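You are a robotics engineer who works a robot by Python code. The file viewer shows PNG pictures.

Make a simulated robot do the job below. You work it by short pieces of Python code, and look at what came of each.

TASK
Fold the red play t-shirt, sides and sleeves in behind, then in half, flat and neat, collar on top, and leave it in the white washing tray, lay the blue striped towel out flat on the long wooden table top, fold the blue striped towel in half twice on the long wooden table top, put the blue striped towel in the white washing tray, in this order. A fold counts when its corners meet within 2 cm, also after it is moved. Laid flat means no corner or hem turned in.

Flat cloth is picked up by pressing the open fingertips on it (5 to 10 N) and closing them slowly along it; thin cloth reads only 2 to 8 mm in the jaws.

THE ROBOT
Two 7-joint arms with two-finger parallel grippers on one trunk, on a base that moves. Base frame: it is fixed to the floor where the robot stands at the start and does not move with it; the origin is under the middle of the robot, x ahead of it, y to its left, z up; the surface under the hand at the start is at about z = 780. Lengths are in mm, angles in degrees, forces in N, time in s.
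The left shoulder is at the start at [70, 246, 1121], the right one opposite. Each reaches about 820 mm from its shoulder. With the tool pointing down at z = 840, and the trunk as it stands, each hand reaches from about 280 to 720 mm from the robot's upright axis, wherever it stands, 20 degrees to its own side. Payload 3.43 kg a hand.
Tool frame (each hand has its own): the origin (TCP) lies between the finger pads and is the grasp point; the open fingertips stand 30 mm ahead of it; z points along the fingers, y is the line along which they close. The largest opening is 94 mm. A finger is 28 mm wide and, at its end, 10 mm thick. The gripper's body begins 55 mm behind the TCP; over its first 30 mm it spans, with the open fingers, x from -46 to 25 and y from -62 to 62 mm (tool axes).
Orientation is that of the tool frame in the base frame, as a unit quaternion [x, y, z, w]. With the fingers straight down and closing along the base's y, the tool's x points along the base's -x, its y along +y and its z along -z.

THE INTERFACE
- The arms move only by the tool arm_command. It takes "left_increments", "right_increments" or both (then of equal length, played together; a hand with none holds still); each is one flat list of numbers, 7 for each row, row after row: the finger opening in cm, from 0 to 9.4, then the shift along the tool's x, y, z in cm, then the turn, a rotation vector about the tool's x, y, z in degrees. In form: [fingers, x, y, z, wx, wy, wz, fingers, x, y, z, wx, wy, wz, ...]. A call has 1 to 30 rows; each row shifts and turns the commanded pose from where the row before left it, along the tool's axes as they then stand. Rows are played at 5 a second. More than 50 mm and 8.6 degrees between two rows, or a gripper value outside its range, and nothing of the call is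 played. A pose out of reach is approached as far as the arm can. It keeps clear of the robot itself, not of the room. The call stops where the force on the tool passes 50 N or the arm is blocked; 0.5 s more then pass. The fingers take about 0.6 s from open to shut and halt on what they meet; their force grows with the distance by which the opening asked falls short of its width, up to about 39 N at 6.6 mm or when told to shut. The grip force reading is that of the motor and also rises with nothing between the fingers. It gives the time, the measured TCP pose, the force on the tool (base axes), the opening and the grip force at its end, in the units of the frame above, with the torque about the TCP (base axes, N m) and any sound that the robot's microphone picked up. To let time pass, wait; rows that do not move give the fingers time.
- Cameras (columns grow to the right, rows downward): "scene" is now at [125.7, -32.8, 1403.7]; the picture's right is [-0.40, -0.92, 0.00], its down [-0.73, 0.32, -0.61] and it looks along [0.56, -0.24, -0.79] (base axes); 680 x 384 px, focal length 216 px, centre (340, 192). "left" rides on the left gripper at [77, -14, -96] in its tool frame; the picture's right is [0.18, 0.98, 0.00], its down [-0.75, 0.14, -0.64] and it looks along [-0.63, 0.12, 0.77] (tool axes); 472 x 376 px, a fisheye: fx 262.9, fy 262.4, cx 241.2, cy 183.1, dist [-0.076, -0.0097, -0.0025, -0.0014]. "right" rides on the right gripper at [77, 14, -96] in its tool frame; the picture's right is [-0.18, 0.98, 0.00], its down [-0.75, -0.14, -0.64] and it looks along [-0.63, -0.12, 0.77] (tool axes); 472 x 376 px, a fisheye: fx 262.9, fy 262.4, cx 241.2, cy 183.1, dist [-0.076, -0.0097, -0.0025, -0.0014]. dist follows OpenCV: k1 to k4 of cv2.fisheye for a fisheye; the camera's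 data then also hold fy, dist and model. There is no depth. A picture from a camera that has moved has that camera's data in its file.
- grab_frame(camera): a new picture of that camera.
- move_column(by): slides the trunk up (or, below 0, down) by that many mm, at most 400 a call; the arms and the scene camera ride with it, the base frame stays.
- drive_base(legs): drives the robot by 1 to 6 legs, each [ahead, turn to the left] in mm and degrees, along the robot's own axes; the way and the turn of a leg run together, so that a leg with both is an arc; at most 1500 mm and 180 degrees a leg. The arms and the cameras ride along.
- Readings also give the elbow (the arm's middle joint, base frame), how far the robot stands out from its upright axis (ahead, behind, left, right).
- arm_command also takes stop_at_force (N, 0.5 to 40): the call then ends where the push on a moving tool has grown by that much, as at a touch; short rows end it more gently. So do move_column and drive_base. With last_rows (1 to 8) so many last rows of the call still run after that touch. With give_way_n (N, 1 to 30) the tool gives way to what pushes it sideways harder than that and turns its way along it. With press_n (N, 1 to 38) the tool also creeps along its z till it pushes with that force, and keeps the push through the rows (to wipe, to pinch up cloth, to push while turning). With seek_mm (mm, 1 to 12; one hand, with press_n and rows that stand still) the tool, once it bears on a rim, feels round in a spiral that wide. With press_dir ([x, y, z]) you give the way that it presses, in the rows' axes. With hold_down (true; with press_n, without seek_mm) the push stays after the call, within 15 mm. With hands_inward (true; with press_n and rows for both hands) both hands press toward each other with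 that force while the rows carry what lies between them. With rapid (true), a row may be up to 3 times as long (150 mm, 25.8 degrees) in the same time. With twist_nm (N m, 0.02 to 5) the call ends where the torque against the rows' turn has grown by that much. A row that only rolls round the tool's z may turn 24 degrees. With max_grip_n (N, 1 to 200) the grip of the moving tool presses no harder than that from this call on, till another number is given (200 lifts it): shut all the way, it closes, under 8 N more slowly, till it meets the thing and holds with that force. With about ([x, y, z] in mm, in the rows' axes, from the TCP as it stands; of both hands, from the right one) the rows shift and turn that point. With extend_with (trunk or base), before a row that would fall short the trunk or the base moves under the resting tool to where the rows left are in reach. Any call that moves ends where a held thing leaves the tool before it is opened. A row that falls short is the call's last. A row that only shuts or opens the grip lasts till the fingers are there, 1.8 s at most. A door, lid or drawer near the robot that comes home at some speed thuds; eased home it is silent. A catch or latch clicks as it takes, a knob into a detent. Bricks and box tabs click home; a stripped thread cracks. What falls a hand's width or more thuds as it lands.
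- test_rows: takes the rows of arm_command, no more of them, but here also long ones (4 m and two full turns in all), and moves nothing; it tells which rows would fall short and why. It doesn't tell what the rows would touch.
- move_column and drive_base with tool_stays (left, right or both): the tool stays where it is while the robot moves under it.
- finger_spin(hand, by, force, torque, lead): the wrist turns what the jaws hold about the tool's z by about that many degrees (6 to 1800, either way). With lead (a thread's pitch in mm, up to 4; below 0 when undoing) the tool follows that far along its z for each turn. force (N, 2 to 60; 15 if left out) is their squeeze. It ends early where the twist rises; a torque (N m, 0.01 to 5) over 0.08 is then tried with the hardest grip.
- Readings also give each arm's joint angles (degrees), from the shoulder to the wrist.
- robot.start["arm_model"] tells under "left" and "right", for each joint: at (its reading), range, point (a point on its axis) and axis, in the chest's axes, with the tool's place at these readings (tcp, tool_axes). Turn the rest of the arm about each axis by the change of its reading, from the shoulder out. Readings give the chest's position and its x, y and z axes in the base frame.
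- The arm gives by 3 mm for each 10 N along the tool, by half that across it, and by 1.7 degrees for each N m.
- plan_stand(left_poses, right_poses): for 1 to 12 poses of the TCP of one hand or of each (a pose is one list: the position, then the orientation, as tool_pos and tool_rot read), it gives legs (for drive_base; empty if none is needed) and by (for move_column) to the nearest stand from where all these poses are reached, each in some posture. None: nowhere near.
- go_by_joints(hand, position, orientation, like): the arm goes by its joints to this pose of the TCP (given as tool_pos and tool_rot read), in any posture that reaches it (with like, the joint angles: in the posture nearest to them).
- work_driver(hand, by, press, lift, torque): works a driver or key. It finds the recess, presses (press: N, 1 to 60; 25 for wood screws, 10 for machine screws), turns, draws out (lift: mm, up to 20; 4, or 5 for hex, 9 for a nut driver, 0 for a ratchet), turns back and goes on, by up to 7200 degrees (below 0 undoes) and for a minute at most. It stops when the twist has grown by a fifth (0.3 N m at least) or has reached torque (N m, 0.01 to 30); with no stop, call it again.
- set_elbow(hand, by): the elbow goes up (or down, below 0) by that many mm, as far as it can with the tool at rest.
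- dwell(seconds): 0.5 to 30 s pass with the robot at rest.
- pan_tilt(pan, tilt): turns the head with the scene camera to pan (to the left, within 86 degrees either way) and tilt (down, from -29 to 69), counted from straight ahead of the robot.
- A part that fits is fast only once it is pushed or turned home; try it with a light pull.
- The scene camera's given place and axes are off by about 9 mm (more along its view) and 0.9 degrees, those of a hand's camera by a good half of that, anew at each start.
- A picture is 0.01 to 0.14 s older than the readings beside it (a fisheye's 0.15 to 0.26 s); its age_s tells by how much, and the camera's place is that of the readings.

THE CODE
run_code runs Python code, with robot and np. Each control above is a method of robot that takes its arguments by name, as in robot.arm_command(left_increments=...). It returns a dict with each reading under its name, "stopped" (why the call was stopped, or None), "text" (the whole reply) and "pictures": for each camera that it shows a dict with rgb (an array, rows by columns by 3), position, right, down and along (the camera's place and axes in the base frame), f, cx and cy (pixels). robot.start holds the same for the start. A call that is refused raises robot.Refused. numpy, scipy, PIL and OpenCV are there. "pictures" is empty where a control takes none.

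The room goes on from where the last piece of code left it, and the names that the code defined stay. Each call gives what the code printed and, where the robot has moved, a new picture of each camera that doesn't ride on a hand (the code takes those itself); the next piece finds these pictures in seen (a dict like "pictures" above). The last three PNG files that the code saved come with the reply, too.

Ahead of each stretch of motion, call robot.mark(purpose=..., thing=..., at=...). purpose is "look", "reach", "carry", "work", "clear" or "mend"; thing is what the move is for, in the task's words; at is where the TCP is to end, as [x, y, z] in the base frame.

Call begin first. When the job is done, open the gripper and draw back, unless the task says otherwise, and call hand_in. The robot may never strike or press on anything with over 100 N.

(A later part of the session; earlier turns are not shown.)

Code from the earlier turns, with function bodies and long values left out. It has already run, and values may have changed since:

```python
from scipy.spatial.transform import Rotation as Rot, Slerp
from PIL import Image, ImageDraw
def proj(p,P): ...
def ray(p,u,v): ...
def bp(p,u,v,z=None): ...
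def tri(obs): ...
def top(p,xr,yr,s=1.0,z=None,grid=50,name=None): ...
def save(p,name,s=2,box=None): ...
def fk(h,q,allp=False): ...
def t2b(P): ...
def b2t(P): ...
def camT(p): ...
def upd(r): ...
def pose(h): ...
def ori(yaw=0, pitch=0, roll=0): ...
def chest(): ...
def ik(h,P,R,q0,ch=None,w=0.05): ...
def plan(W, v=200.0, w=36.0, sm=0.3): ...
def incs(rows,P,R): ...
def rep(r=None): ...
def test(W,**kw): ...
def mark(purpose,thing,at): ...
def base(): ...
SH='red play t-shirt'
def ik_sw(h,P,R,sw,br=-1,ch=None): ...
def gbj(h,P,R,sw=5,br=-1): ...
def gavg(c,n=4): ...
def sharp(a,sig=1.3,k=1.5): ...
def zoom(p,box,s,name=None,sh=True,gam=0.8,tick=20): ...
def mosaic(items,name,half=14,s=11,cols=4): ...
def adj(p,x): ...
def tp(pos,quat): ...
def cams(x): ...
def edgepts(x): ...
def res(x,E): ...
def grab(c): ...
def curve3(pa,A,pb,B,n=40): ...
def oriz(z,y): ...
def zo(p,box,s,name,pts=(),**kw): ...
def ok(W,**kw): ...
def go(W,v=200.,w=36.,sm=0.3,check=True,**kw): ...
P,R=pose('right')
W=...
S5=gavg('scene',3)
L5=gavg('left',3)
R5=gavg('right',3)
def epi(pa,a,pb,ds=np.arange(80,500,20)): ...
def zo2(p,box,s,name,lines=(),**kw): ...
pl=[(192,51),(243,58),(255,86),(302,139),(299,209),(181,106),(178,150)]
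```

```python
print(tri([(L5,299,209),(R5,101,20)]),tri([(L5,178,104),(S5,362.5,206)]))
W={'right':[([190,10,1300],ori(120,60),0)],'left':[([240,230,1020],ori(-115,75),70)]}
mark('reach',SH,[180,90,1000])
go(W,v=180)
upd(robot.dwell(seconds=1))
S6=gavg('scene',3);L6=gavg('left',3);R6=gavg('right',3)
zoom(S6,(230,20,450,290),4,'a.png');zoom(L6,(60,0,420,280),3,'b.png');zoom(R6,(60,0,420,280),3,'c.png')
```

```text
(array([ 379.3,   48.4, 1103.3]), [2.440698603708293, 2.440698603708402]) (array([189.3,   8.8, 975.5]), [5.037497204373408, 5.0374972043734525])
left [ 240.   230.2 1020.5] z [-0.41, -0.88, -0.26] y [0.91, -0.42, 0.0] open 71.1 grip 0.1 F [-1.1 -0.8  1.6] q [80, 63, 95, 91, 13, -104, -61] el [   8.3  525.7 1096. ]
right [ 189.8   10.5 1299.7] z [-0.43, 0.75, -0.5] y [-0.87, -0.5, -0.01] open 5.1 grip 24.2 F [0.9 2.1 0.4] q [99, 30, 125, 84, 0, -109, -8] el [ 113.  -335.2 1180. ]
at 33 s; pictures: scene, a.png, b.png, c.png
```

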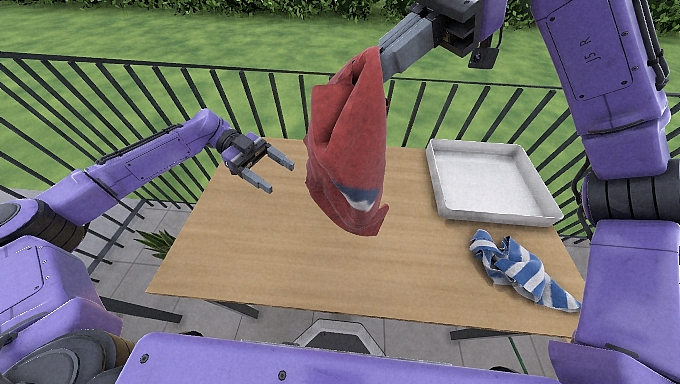

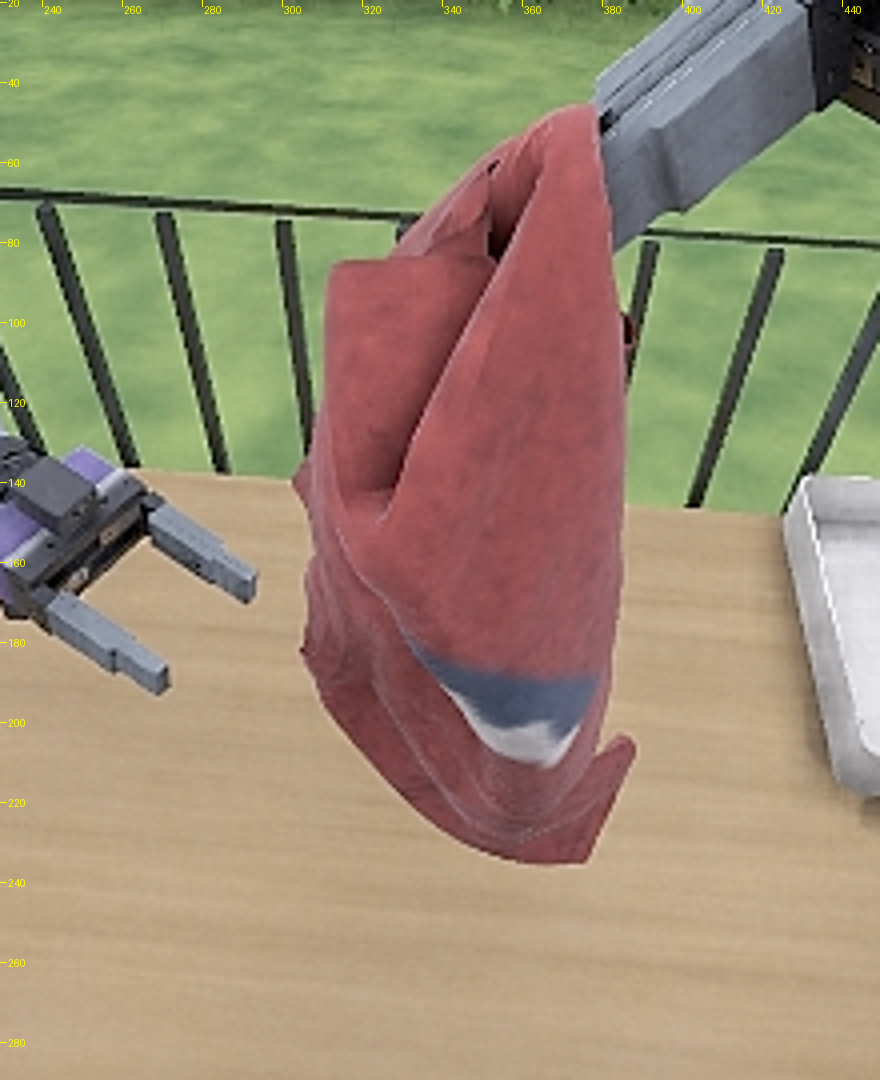

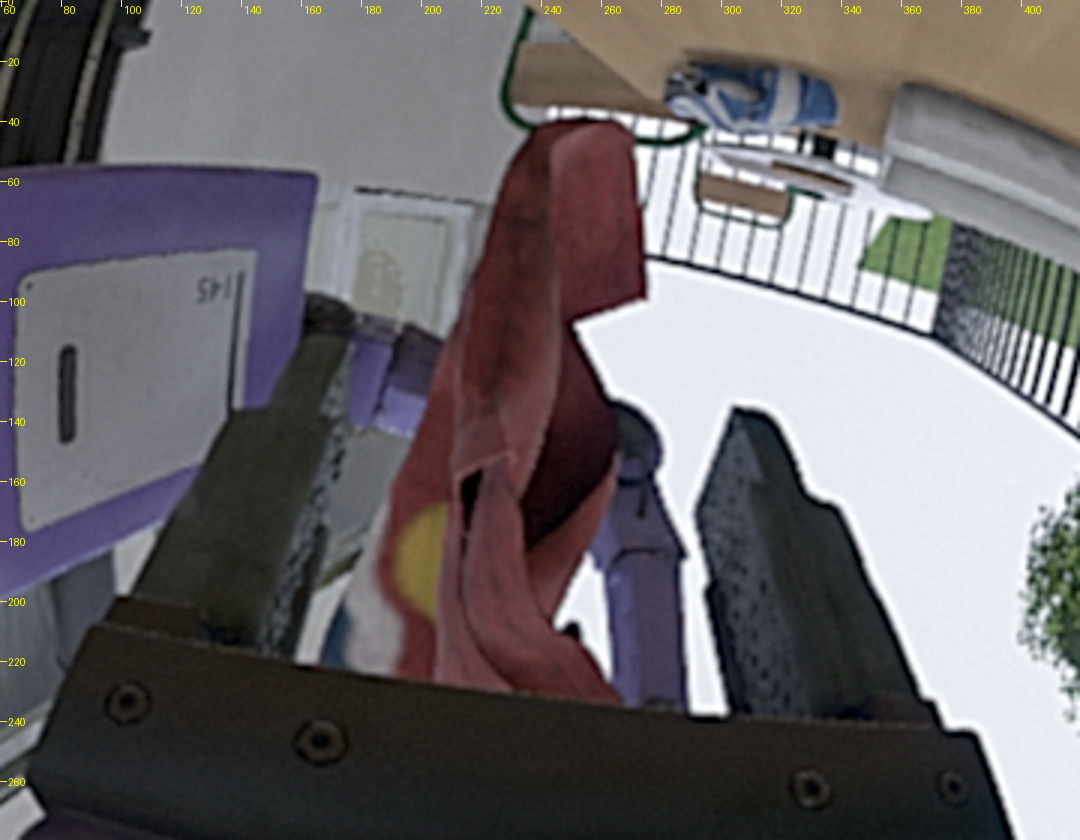

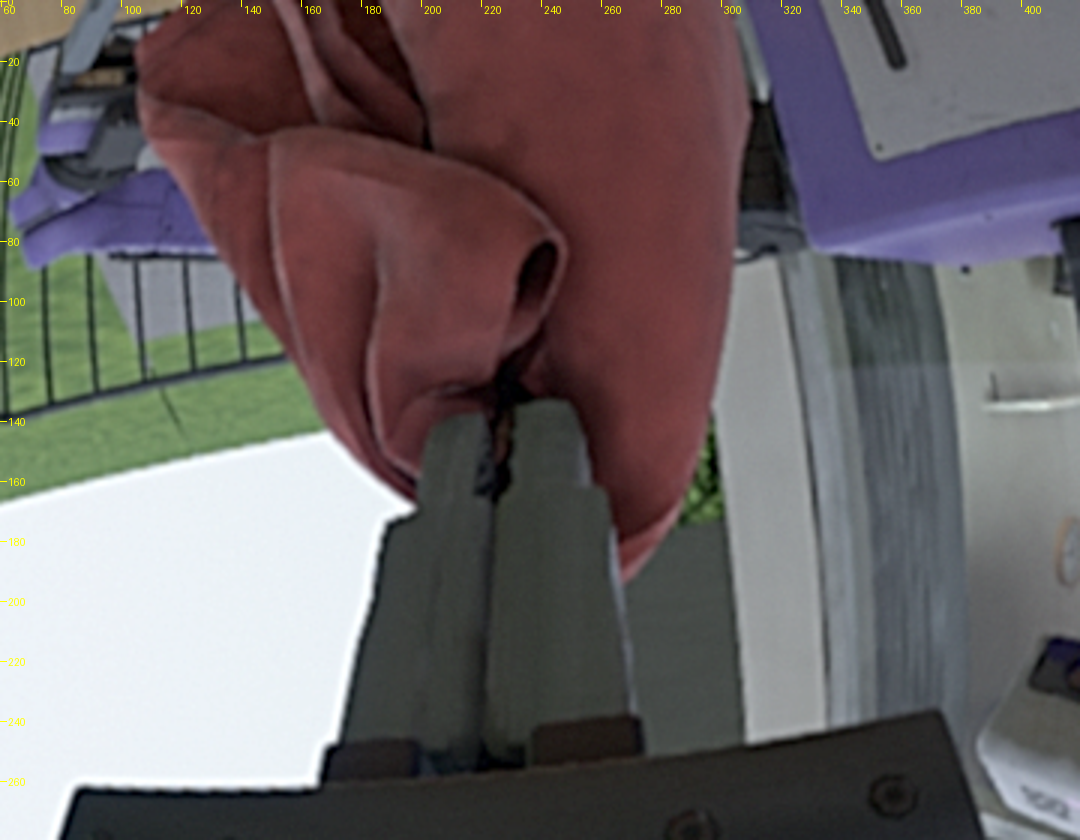

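```python
ps=[(305,182),(310,195),(322,208),(337,223),(355,233),(376,234.5),(387,204),(302.5,140)]
zo2(L6,(180,25,300,235),5.5,'b.png',[epi(S6,a,L6,np.arange(300,700,10)) for a in ps],gam=0.65)
zoom(S6,(290,120,400,245),8,'a.png',gam=0.7)
print(tri([(S6,305,182),(L6,230,151)]),tri([(S6,376,234.5),(L6,268,42)]),tri([(S6,387,204),(L6,275,99)]))
curve3(S6,ps[:6],L6,[(230,151),(241,130),(244,100),(243,70),(243,50),(255,41),(268,42)])
```

```text
(array([ 199.6,  138. , 1042.8]), [0.30458617246972003, 0.30458617246945185]) (array([156.6, -34.1, 918.3]), [3.3317478438979453, 3.3317478438978845]) (array([ 185.6,  -44.2, 1006. ]), [0.7652563441471139, 0.7652563441471595])
(305, 182) [230. 151.] [ 199.6  138.  1042.8] 0.3
(310, 195) [243.9  96.8] [200.4 132.1 994.8] 0.0
(322, 208) [265.8  41.8] [201.4 107.  940.4] 0.0
(337, 223) [243.  50.] [161.5  63.5 947.1] 2.1
(355, 233) [243.  50.] [142.6  18.7 942.8] 2.7
(376, 234.5) [262.4  41.6] [151.7 -32.4 921. ] 0.0
at 33 s; pictures: b.png, a.png
```

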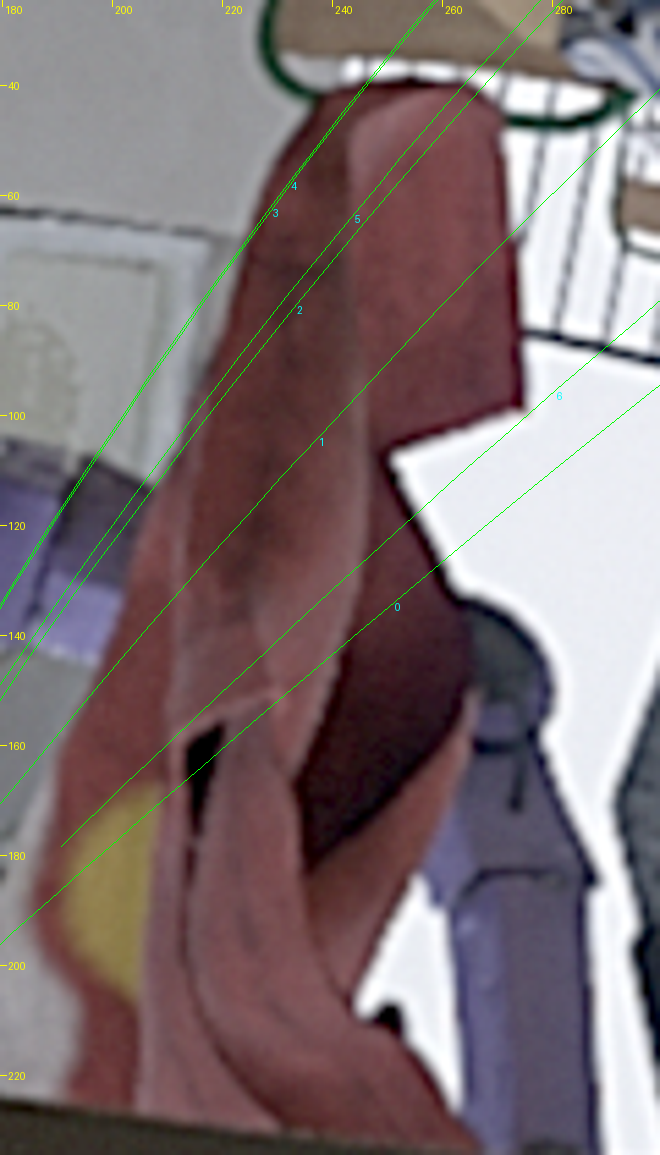

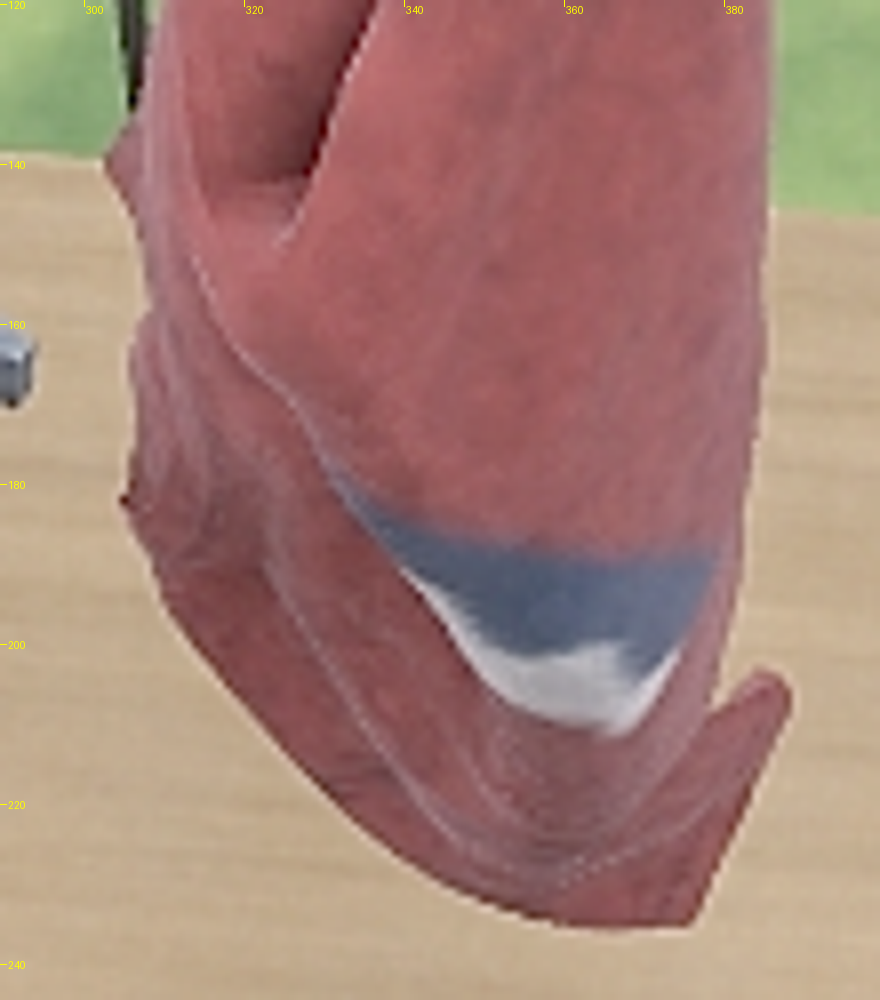

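```python
E=np.array([188,103,972.]); Rg=ori(-115,106)
mark('reach',SH,E-6*Rg[:,2])
go({'left':[(E-65*Rg[:,2],Rg,62)]},v=150)
S7=gavg('scene',3);L7=gavg('left',3)
ps=[(305,182),(310,195),(322,208),(330,217),(337,223),(355,233)]
zo2(L7,(140,20,340,240),5,'b.png',[epi(S6,a,L7,np.arange(300,700,10)) for a in ps],gam=0.65)
zoom(S7,(250,120,400,255),7,'a.png',gam=0.7)
```

```text
left [214.4 159.6 953.8] z [-0.41, -0.87, 0.28] y [0.9, -0.43, -0.0] open 60.9 grip 0.1 F [-0.9 -0.2  1.6] q [60, 52, 94, 87, 33, -102, -81] el [  28.4  492.2 1024. ]
right [ 190.    10.6 1299.8] z [-0.43, 0.75, -0.5] y [-0.87, -0.5, -0.01] open 5.1 grip 24.5 F [1.1 2.  0. ] q [99, 30, 125, 84, 0, -109, -8] el [ 113.  -335.2 1180. ]
at 35 s; pictures: scene, b.png, a.png
```

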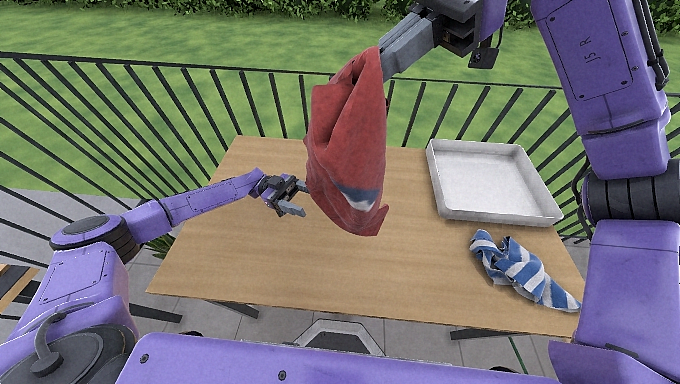

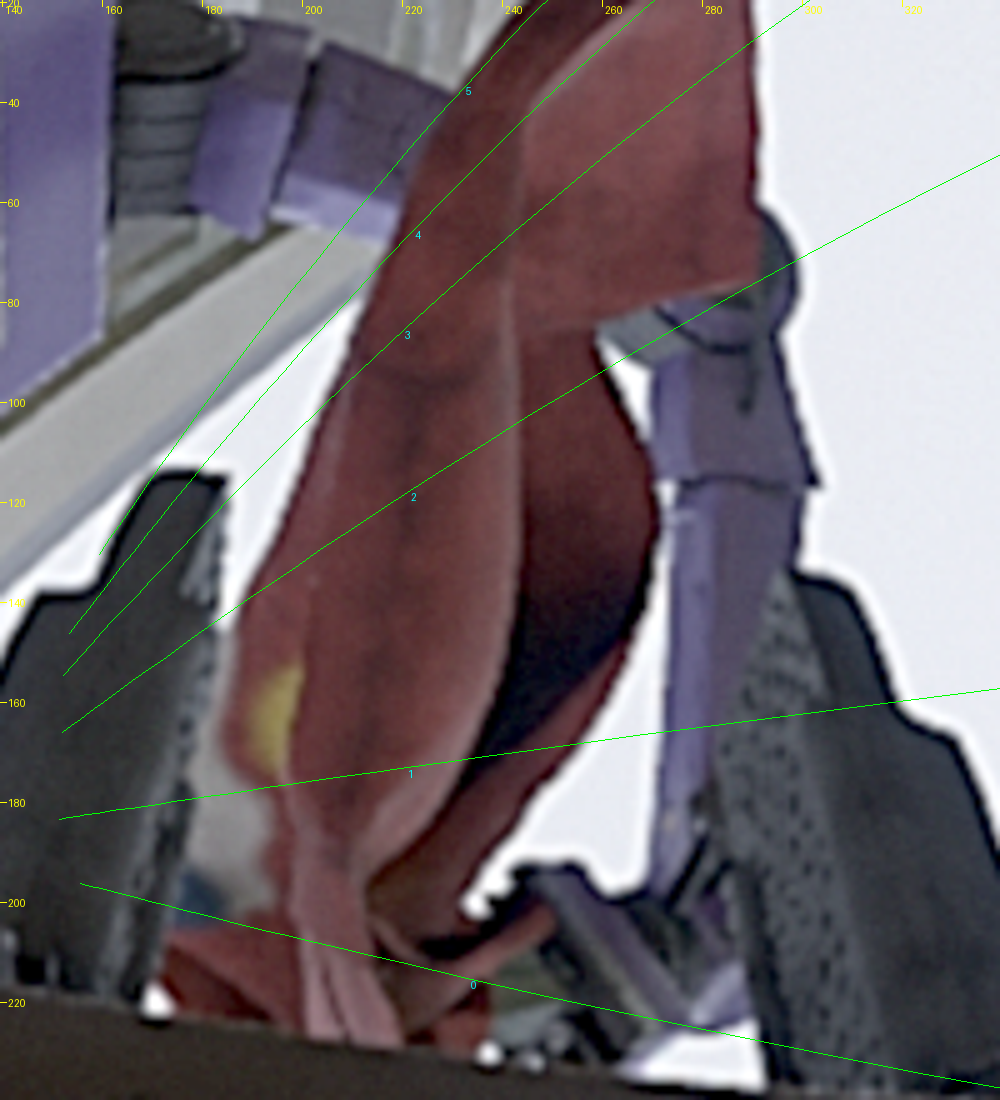

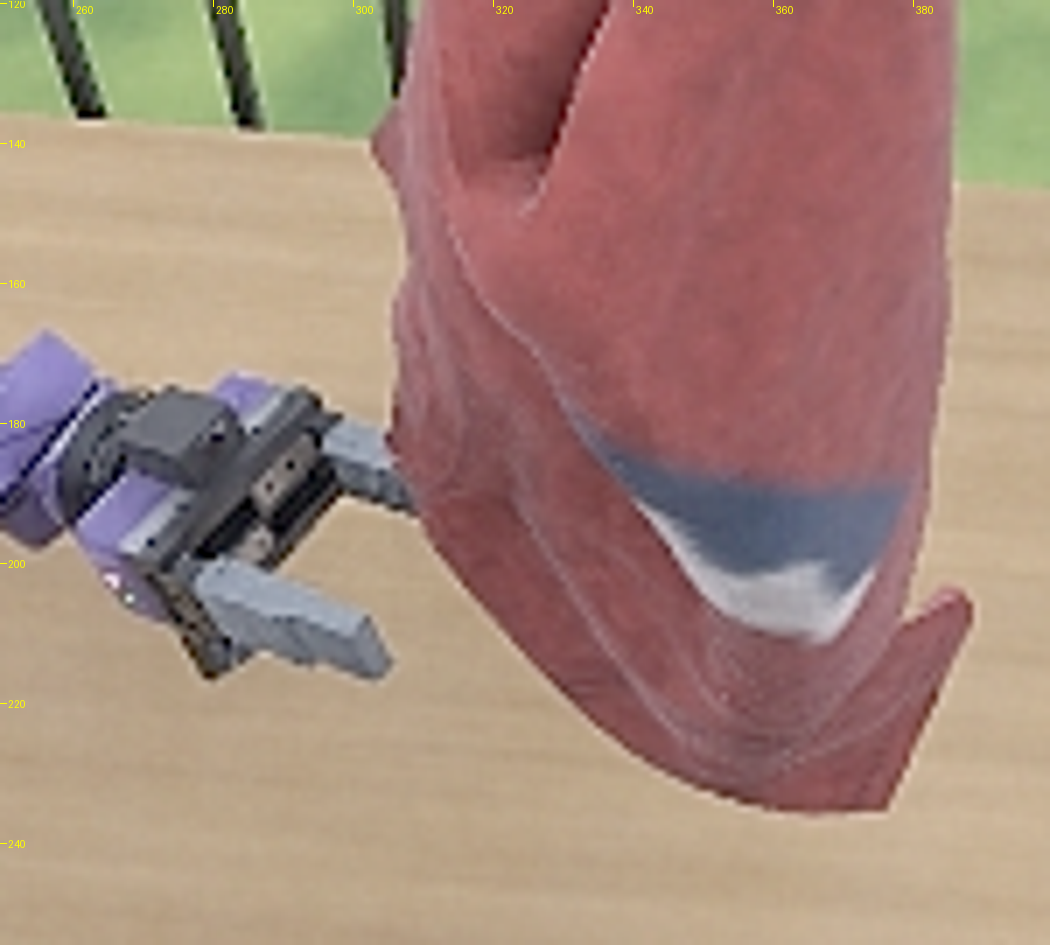

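```python
curve3(S6,[(310,195),(316,202),(322,208),(330,217),(337,223),(355,233)],L7,[(208,200),(211,170),(218,130),(222,95),(230,55),(245,25)])
print(pose('left')[1])
```

```text
(310, 195) [210.6 174.3] [ 186.3  127.4 1015. ] 0.1
(316, 202) [215.3 145.6] [180.1 114.3 998.5] 0.1
(322, 208) [219.2 119.5] [173.1 100.2 986.6] 0.1
(330, 217) [224.6  81.9] [162.8  80.9 966.9] 0.1
(337, 223) [229.3  58.5] [154.7  63.7 955.8] 0.1
(355, 233) [245.  25.] [141.9  19.5 939.8] 0.5
[[-0.1  0.9 -0.4]
 [-0.3 -0.4 -0.9]
 [-1.  -0.   0.3]]
at 35 s; pictures: none, as the robot has not moved
```

```python
E=np.array([174,98,982.]); Rg=ori(-115,108)
mark('reach',SH,E-2*Rg[:,2])
go({'left':[(E-35*Rg[:,2],Rg,60),(E-2*Rg[:,2],Rg,56),(None,None,0,0.7),(None,None,0,0.3)]},v=100)
S8=gavg('scene',2);L8=gavg('left',2)
zoom(L8,(100,0,380,260),3.5,'b.png',gam=0.65)
zoom(S8,(250,120,400,255),7,'a.png',gam=0.7)
```

```text
left [174.2 100.2 981.5] z [-0.4, -0.86, 0.31] y [0.91, -0.42, 0.0] open 5.4 grip 38.6 F [ 1.  -1.9  1.9] q [59, 52, 95, 101, 27, -85, -89] el [  25.9  493.5 1022. ]
right [ 190.2   10.6 1299.5] z [-0.43, 0.75, -0.5] y [-0.87, -0.5, -0.01] open 5.1 grip 24.3 F [ 1.   2.2 -0.1] q [99, 30, 125, 84, 0, -110, -8] el [ 113.  -335.2 1180. ]
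at 41 s; pictures: scene, b.png, a.png
```

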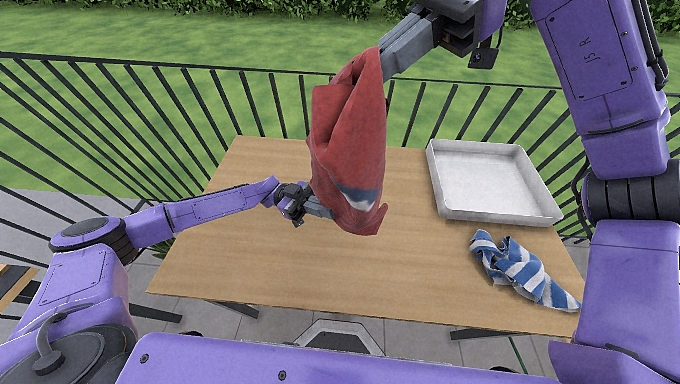

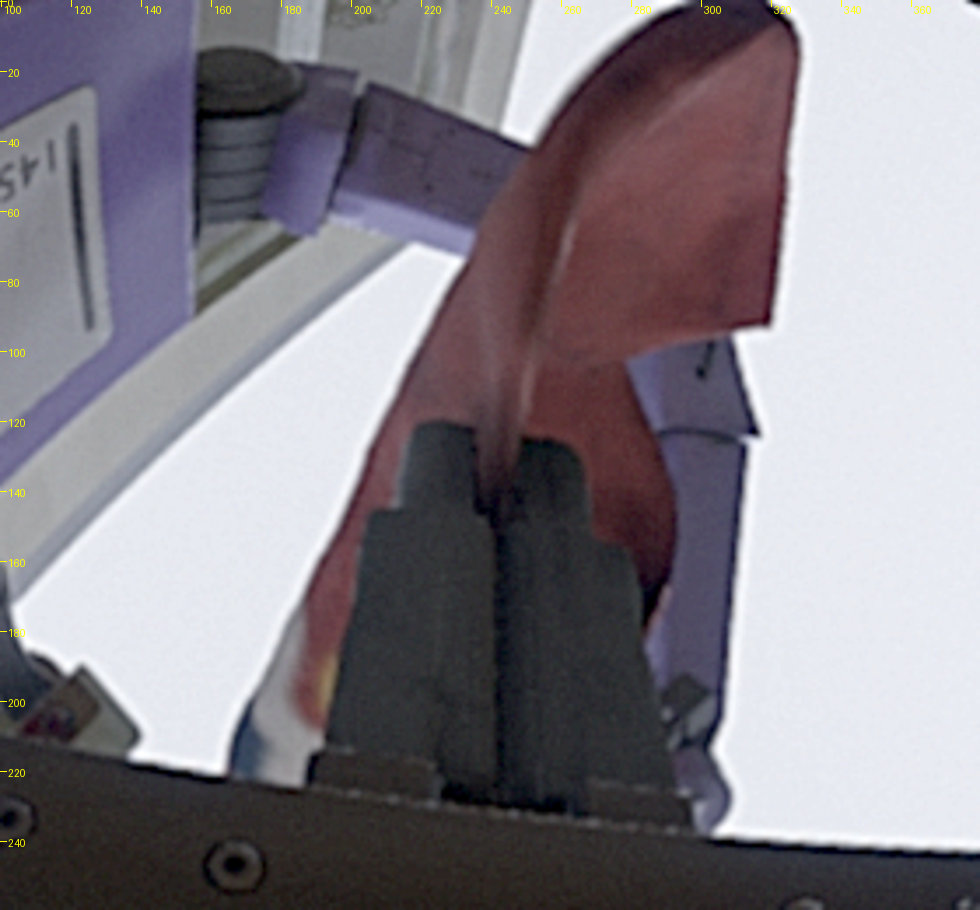

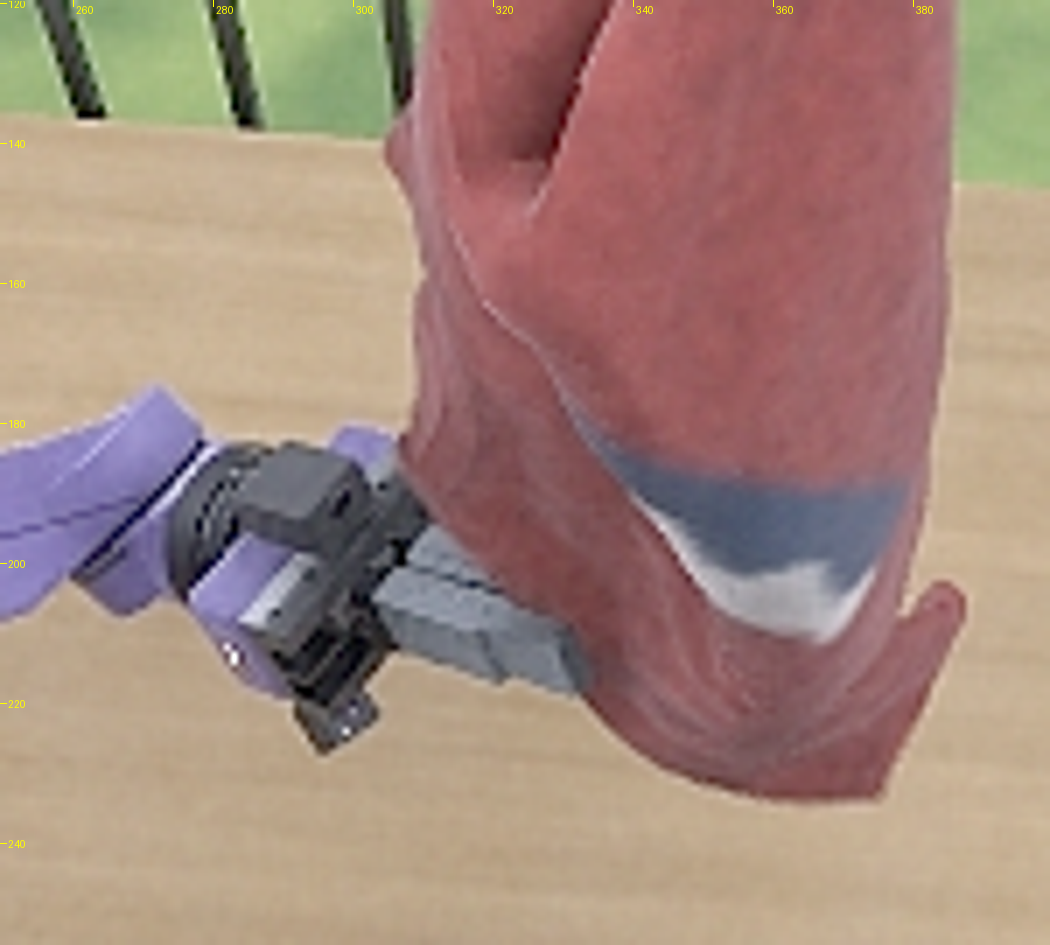

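```python
for P,yp in(([200,110,1290],(-90,10)),([200,110,1290],(-90,25)),([200,130,1180],(-95,45))):
    for zc in(1121,1250):
        for sw in(0,30,55):
            q,e,el=ik_sw('left',P,ori(*yp),sw,ch=(np.array([-212,36,zc]),np.eye(3))); print(P,yp,zc,sw,q.round(),round(e),el.round())
W={'left':[([190,140,1080],ori(-105,75),0),([200,140,1180],ori(-95,45),0)],'right':[([200,-70,1230],ori(105,60),0),([205,-110,1130],ori(92,55),0)]}
test(W)
```

```text
[200, 110, 1290] (-90, 10) 1121 0 [ 124.   26.  107.   81.    7. -151.   44.] 0 [  78.  386. 1280.]
[200, 110, 1290] (-90, 10) 1121 30 [ 147.   27.   75.   81.    9. -126.   12.] 0 [  12.  387. 1345.]
[200, 110, 1290] (-90, 10) 1121 55 [ 164.   19.   50.   81.   21. -116.   -8.] 0 [ -45.  354. 1386.]
[200, 110, 1290] (-90, 10) 1250 0 [ 111.   36.  104.  104.  -18. -126.   29.] 0 [  88.  431. 1347.]
[200, 110, 1290] (-90, 10) 1250 30 [ 142.   35.   69.  104.  -12. -101.    3.] 0 [  23.  426. 1443.]
[200, 110, 1290] (-90, 10) 1250 55 [162.  24.  45. 104.   3. -88. -18.] 0 [ -37.  379. 1504.]
[200, 110, 1290] (-90, 25) 1121 0 [ 125.   36.  103.   88.   -5. -123.   21.] 0 [  59.  428. 1272.]
[200, 110, 1290] (-90, 25) 1121 30 [ 152.   34.   67.   88.    8. -106.   -4.] 0 [ -12.  421. 1342.]
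[200, 110, 1290] (-90, 25) 1121 55 [ 169.   23.   42.   88.   26. -100.  -22.] 0 [ -68.  377. 1386.]
[200, 110, 1290] (-90, 25) 1250 0 [ 112.   46.  101.  109.  -24. -104.   13.] 0 [  62.  470. 1339.]
[200, 110, 1290] (-90, 25) 1250 30 [148.  42.  61. 109. -10. -83. -13.] 0 [  -4.  455. 1439.]
[200, 110, 1290] (-90, 25) 1250 55 [167.  27.  37. 109.  11. -74. -35.] 0 [ -59.  399. 1503.]
[200, 130, 1180] (-95, 45) 1121 0 [116.  58.  93. 111. -15. -85. -14.] 0 [  17.  513. 1201.]
[200, 130, 1180] (-95, 45) 1121 30 [157.  48.  44. 111.   9. -73. -41.] 0 [ -42.  484. 1306.]
[200, 130, 1180] (-95, 45) 1121 55 [170.  34.  26. 111.  29. -72. -58.] 1 [ -73.  434. 1360.]
[200, 130, 1180] (-95, 45) 1250 0 [ 99.  64.  91. 121. -32. -72. -24.] 0 [  10.  529. 1275.]
[200, 130, 1180] (-95, 45) 1250 30 [146.  51.  38. 121.  -6. -54. -54.] 0 [ -15.  496. 1400.]
[200, 130, 1180] (-95, 45) 1250 55 [161.  31.  19. 121.  29. -53. -82.] 0 [ -33.  423. 1480.]
every row is in reach
at 45 s; pictures: scene
```

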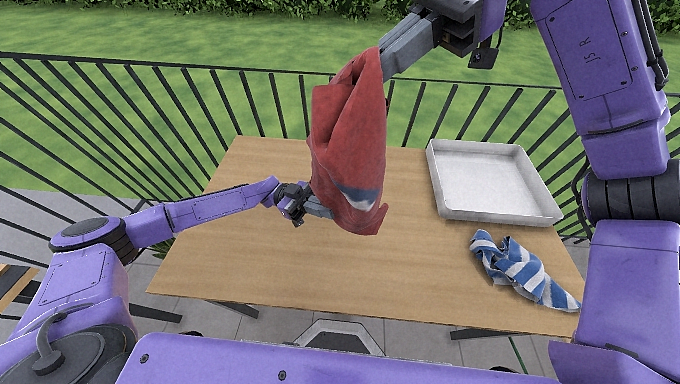

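```python
W={'left':[([190,140,1090],ori(-105,70),0),([205,130,1210],ori(-92,35),0)],'right':[([200,-70,1230],ori(105,60),0),([205,-115,1130],ori(92,55),0)]}
mark('work',SH,[205,130,1210])
go(W,v=200,w=40)
S9=gavg('scene',2);L9=gavg('left',2);R9=gavg('right',2)
zoom(S9,(200,20,500,290),4,'a.png');zoom(L9,(60,0,420,280),3,'b.png');zoom(R9,(60,0,420,280),3,'c.png')
```

```text
left [ 204.9  129.8 1209.4] z [-0.01, -0.57, -0.82] y [1.0, -0.03, 0.0] open 5.4 grip 38.4 F [-1.4  0.1  0.1] q [124, 51, 90, 104, -13, -96, -3] el [  21.7  486.9 1237. ]
right [ 204.3 -115.5 1130.9] z [-0.03, 0.82, -0.58] y [-1.0, -0.04, 0.0] open 5.1 grip 24.0 F [1.4 1.4 1.1] q [80, 71, 122, 117, -20, -84, -20] el [ -23.6 -476.4 1115. ]
at 52 s; pictures: scene, a.png, b.png, c.png
```

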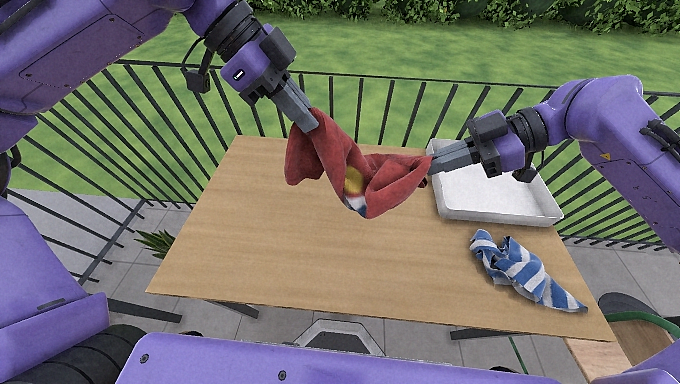

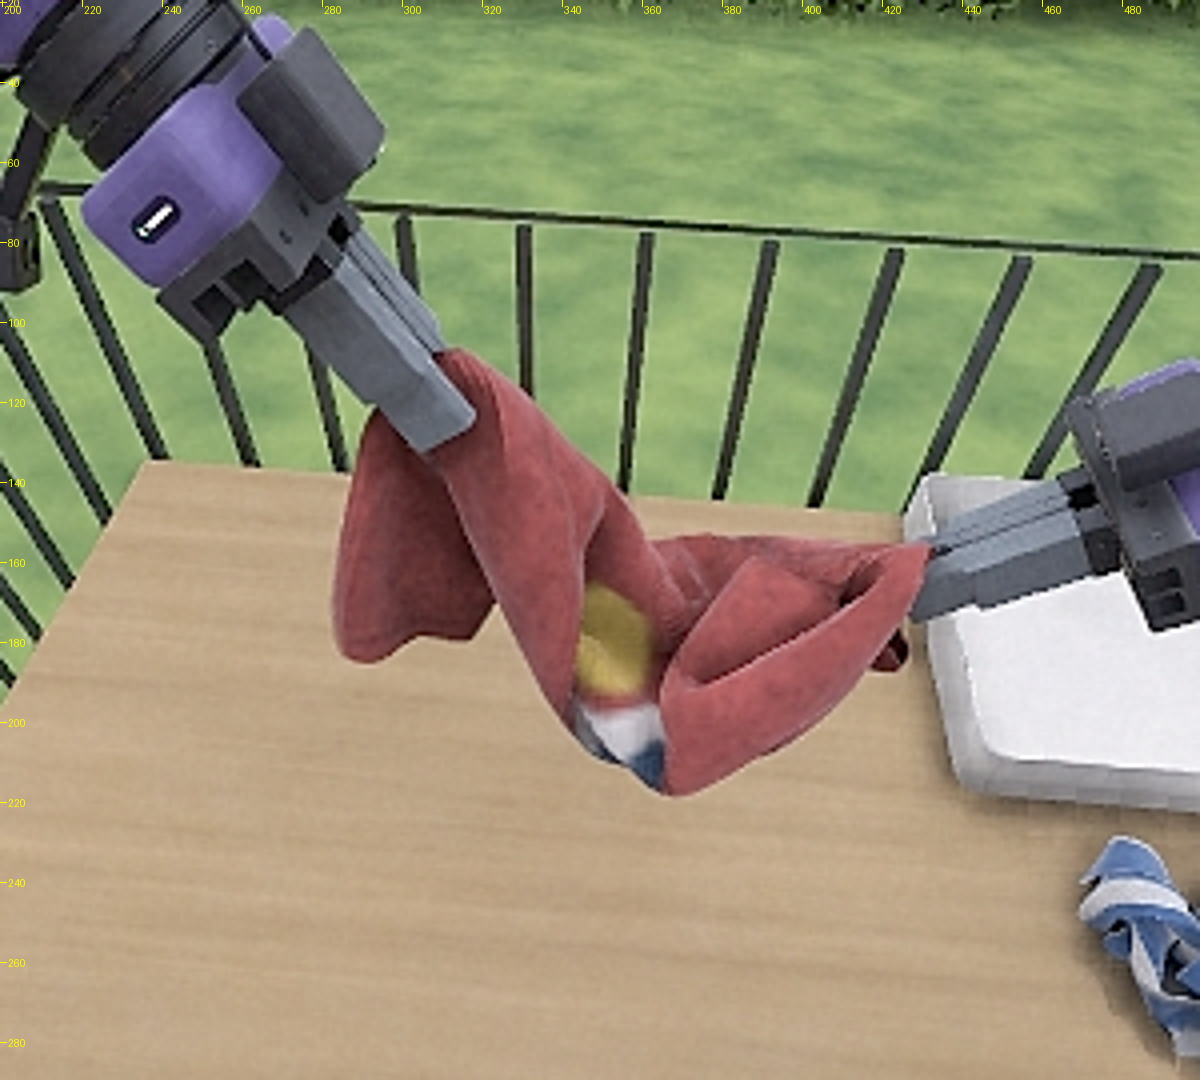

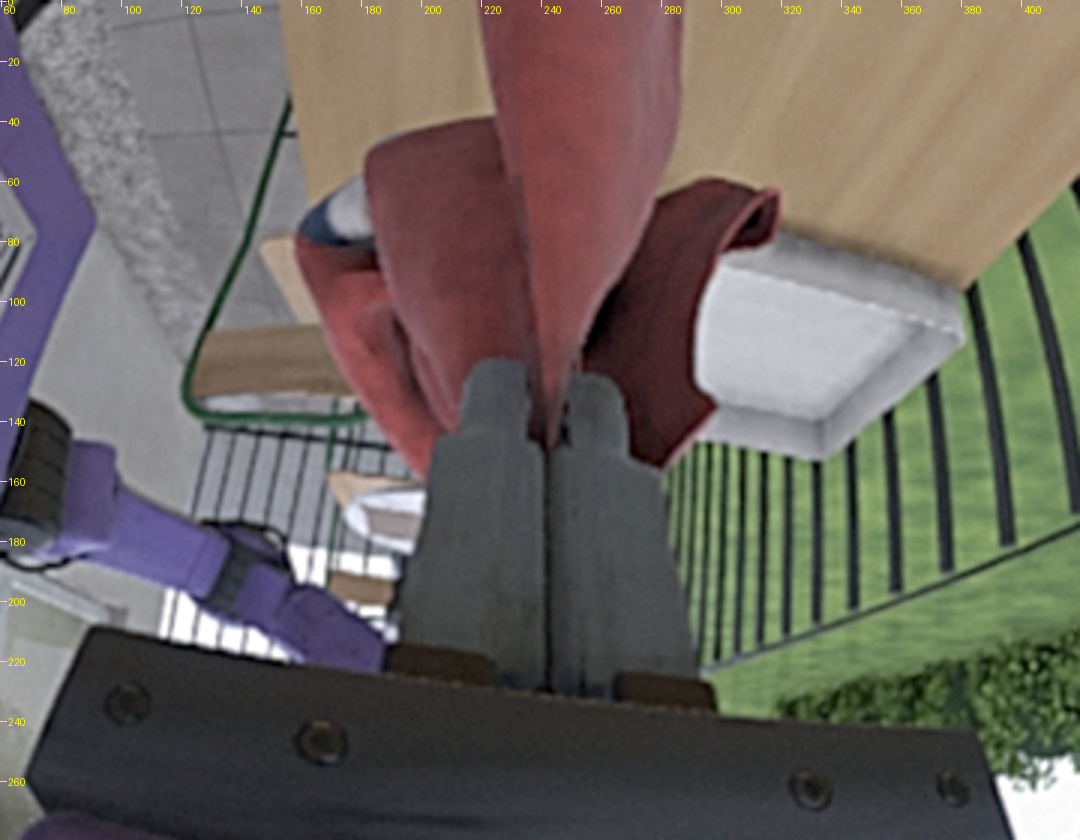

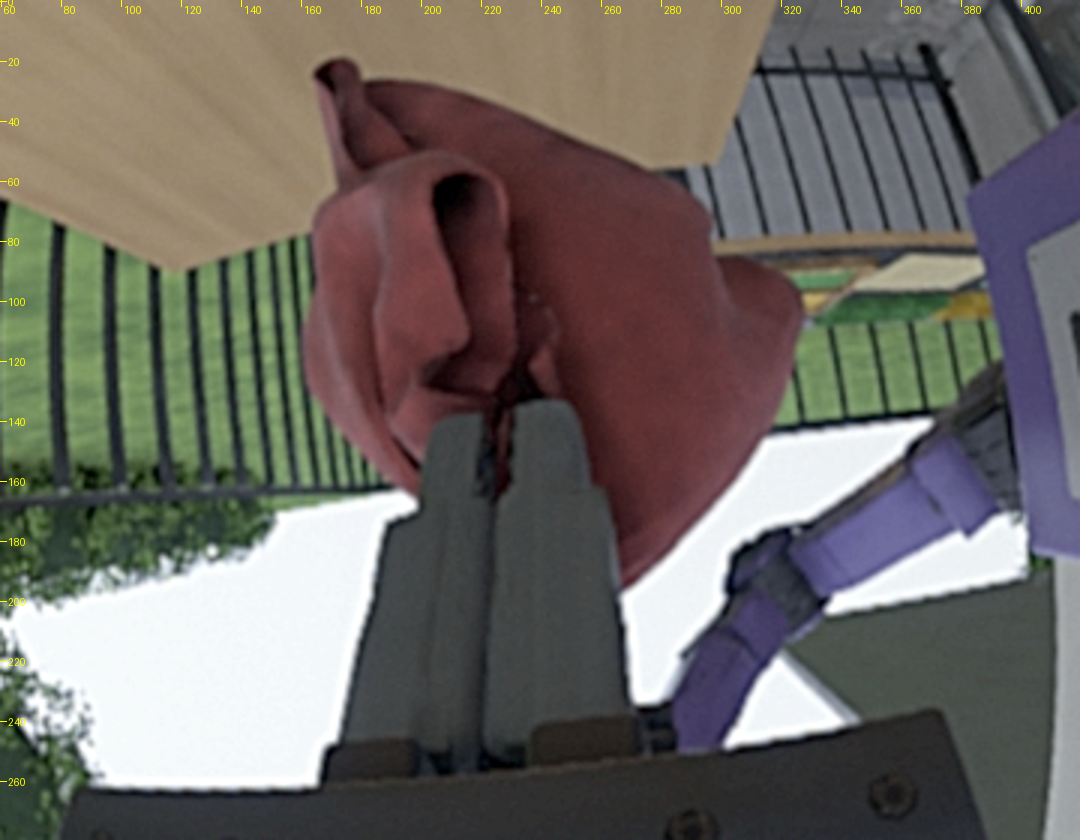

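```python
W={'left':[([205,125,1230],ori(-92,30),0,0.6),([205,95,1290],ori(-90,18),0)],'right':[([205,-118,1130],ori(92,55),60,0.6),([205,-165,1130],ori(90,50),80)]}
mark('clear',SH,[205,-165,1130])
go(W,v=150,w=40)
upd(robot.dwell(seconds=1))
S10=gavg('scene',2);L10=gavg('left',2);R10=gavg('right',2)
zoom(S10,(220,20,460,290),4,'a.png');zoom(L10,(60,0,420,280),3,'b.png');zoom(R10,(60,0,420,280),3,'c.png')
```

```text
left [ 205.6   95.3 1289.9] z [-0.0, -0.31, -0.95] y [1.0, -0.0, -0.0] open 5.4 grip 39.2 F [-1.6  0.  -0.7] q [138, 29, 85, 81, 2, -122, 13] el [  32.2  397.9 1318. ]
right [ 205.2 -165.2 1129.9] z [0.0, 0.77, -0.64] y [-1.0, 0.0, 0.0] open 80.1 grip 0.0 F [0.7 1.  1. ] q [82, 76, 121, 115, -17, -93, -19] el [ -49.6 -486.8 1123. ]
at 60 s; pictures: scene, a.png, b.png, c.png
```

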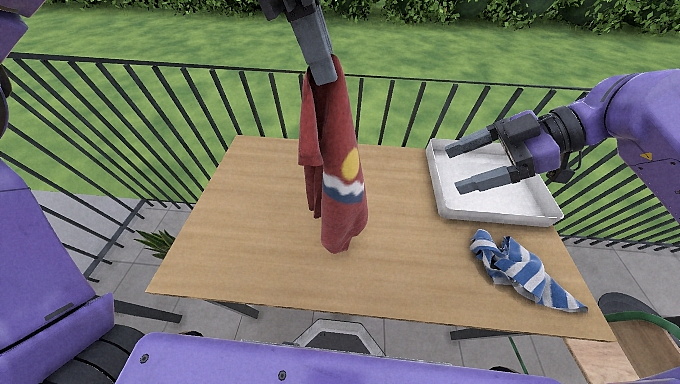

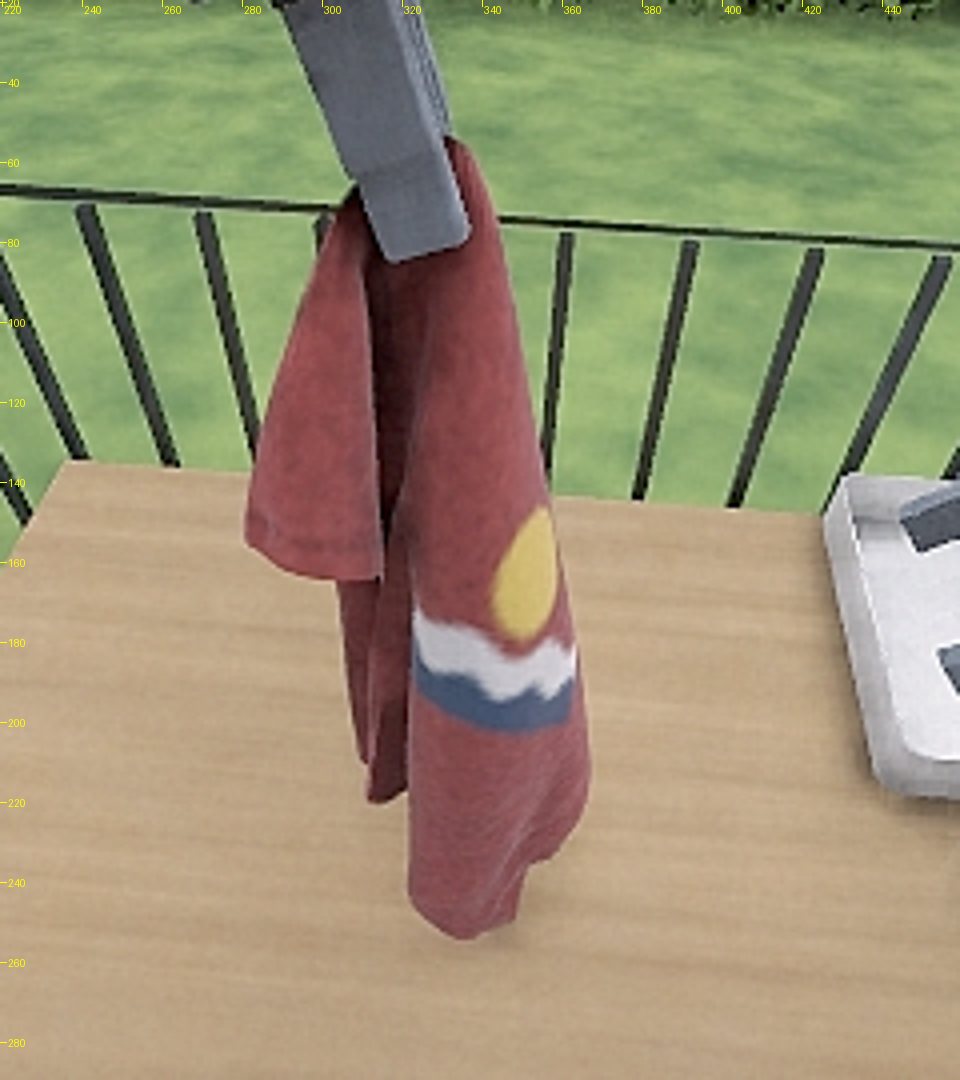

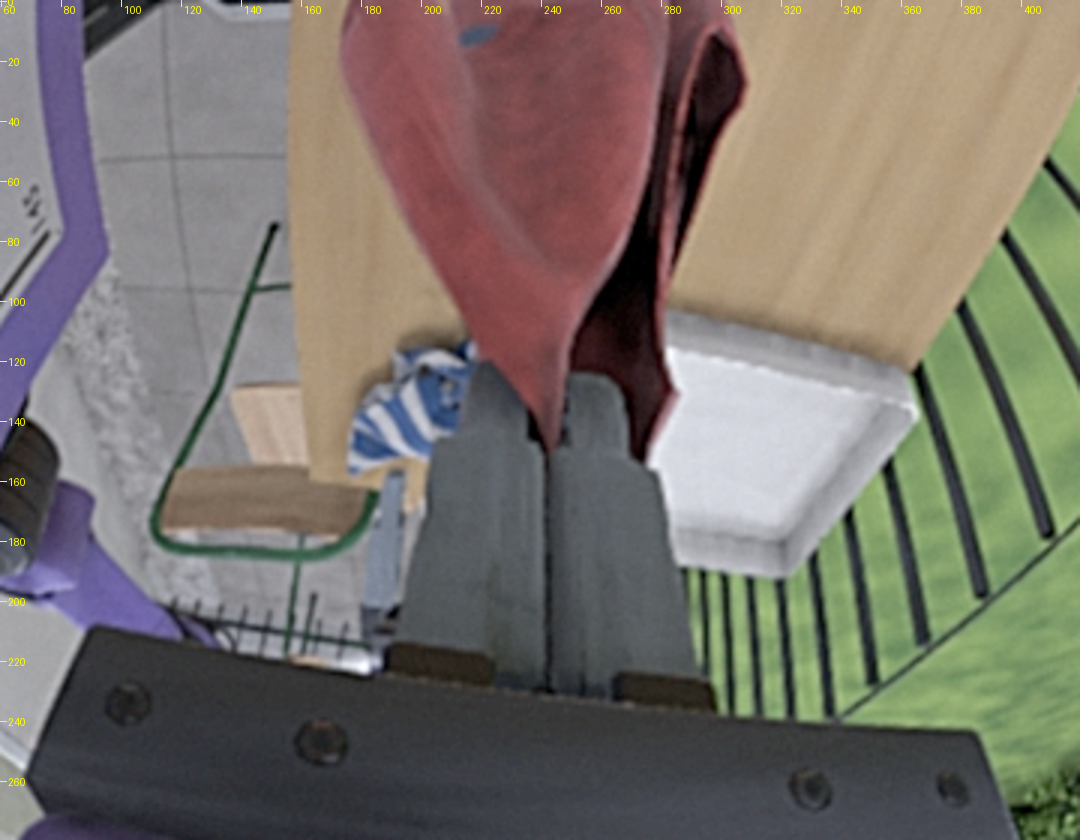

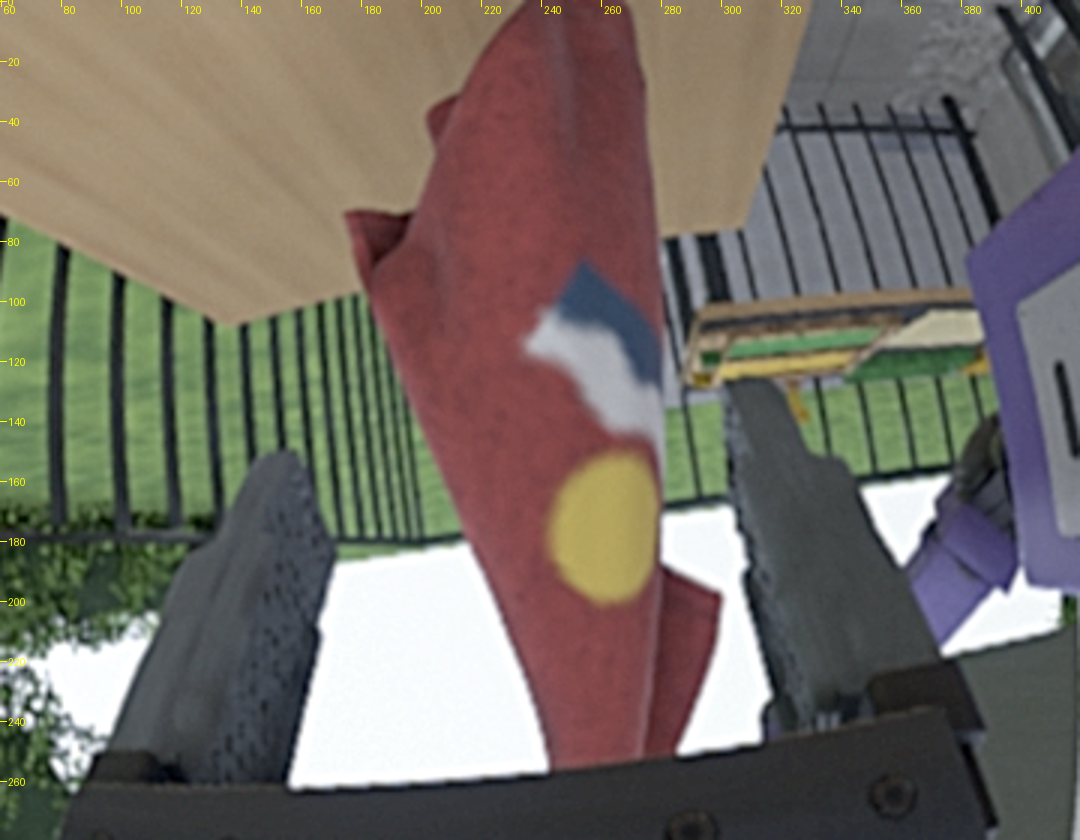

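```python
P,R=pose('left')
Rz_=lambda a: Rot.from_euler('z',a,degrees=True).as_matrix()
W={'left':[([205,90,1295],R@Rz_(70),0),([200,85,1300],R@Rz_(140),0)],'right':[([215,-160,1110],ori(95,55),80),([225,-150,1090],ori(100,60),80)]}
mark('reach',SH,[215,0,1080])
go(W,v=150,w=40)
upd(robot.dwell(seconds=1))
S11=gavg('scene',2);L11=gavg('left',2);R11=gavg('right',2)
zoom(S11,(220,20,460,290),4,'a.png');zoom(R11,(100,0,380,280),4,'c.png',gam=0.7)
```

```text
left [ 199.8   85.8 1300.5] z [-0.0, -0.31, -0.95] y [-0.77, -0.61, 0.2] open 5.4 grip 38.5 F [-0.6  2.2 -2.7] q [120, 25, 113, 80, -1, -142, -102] el [  83.5  378.6 1269. ]
right [ 225.4 -149.8 1089.9] z [-0.15, 0.85, -0.5] y [-0.98, -0.17, -0.0] open 80.1 grip 0.1 F [1.1 0.7 1.2] q [71, 71, 122, 108, -11, -91, -36] el [ -25.8 -476.1 1098. ]
at 70 s; pictures: scene, a.png, c.png
```

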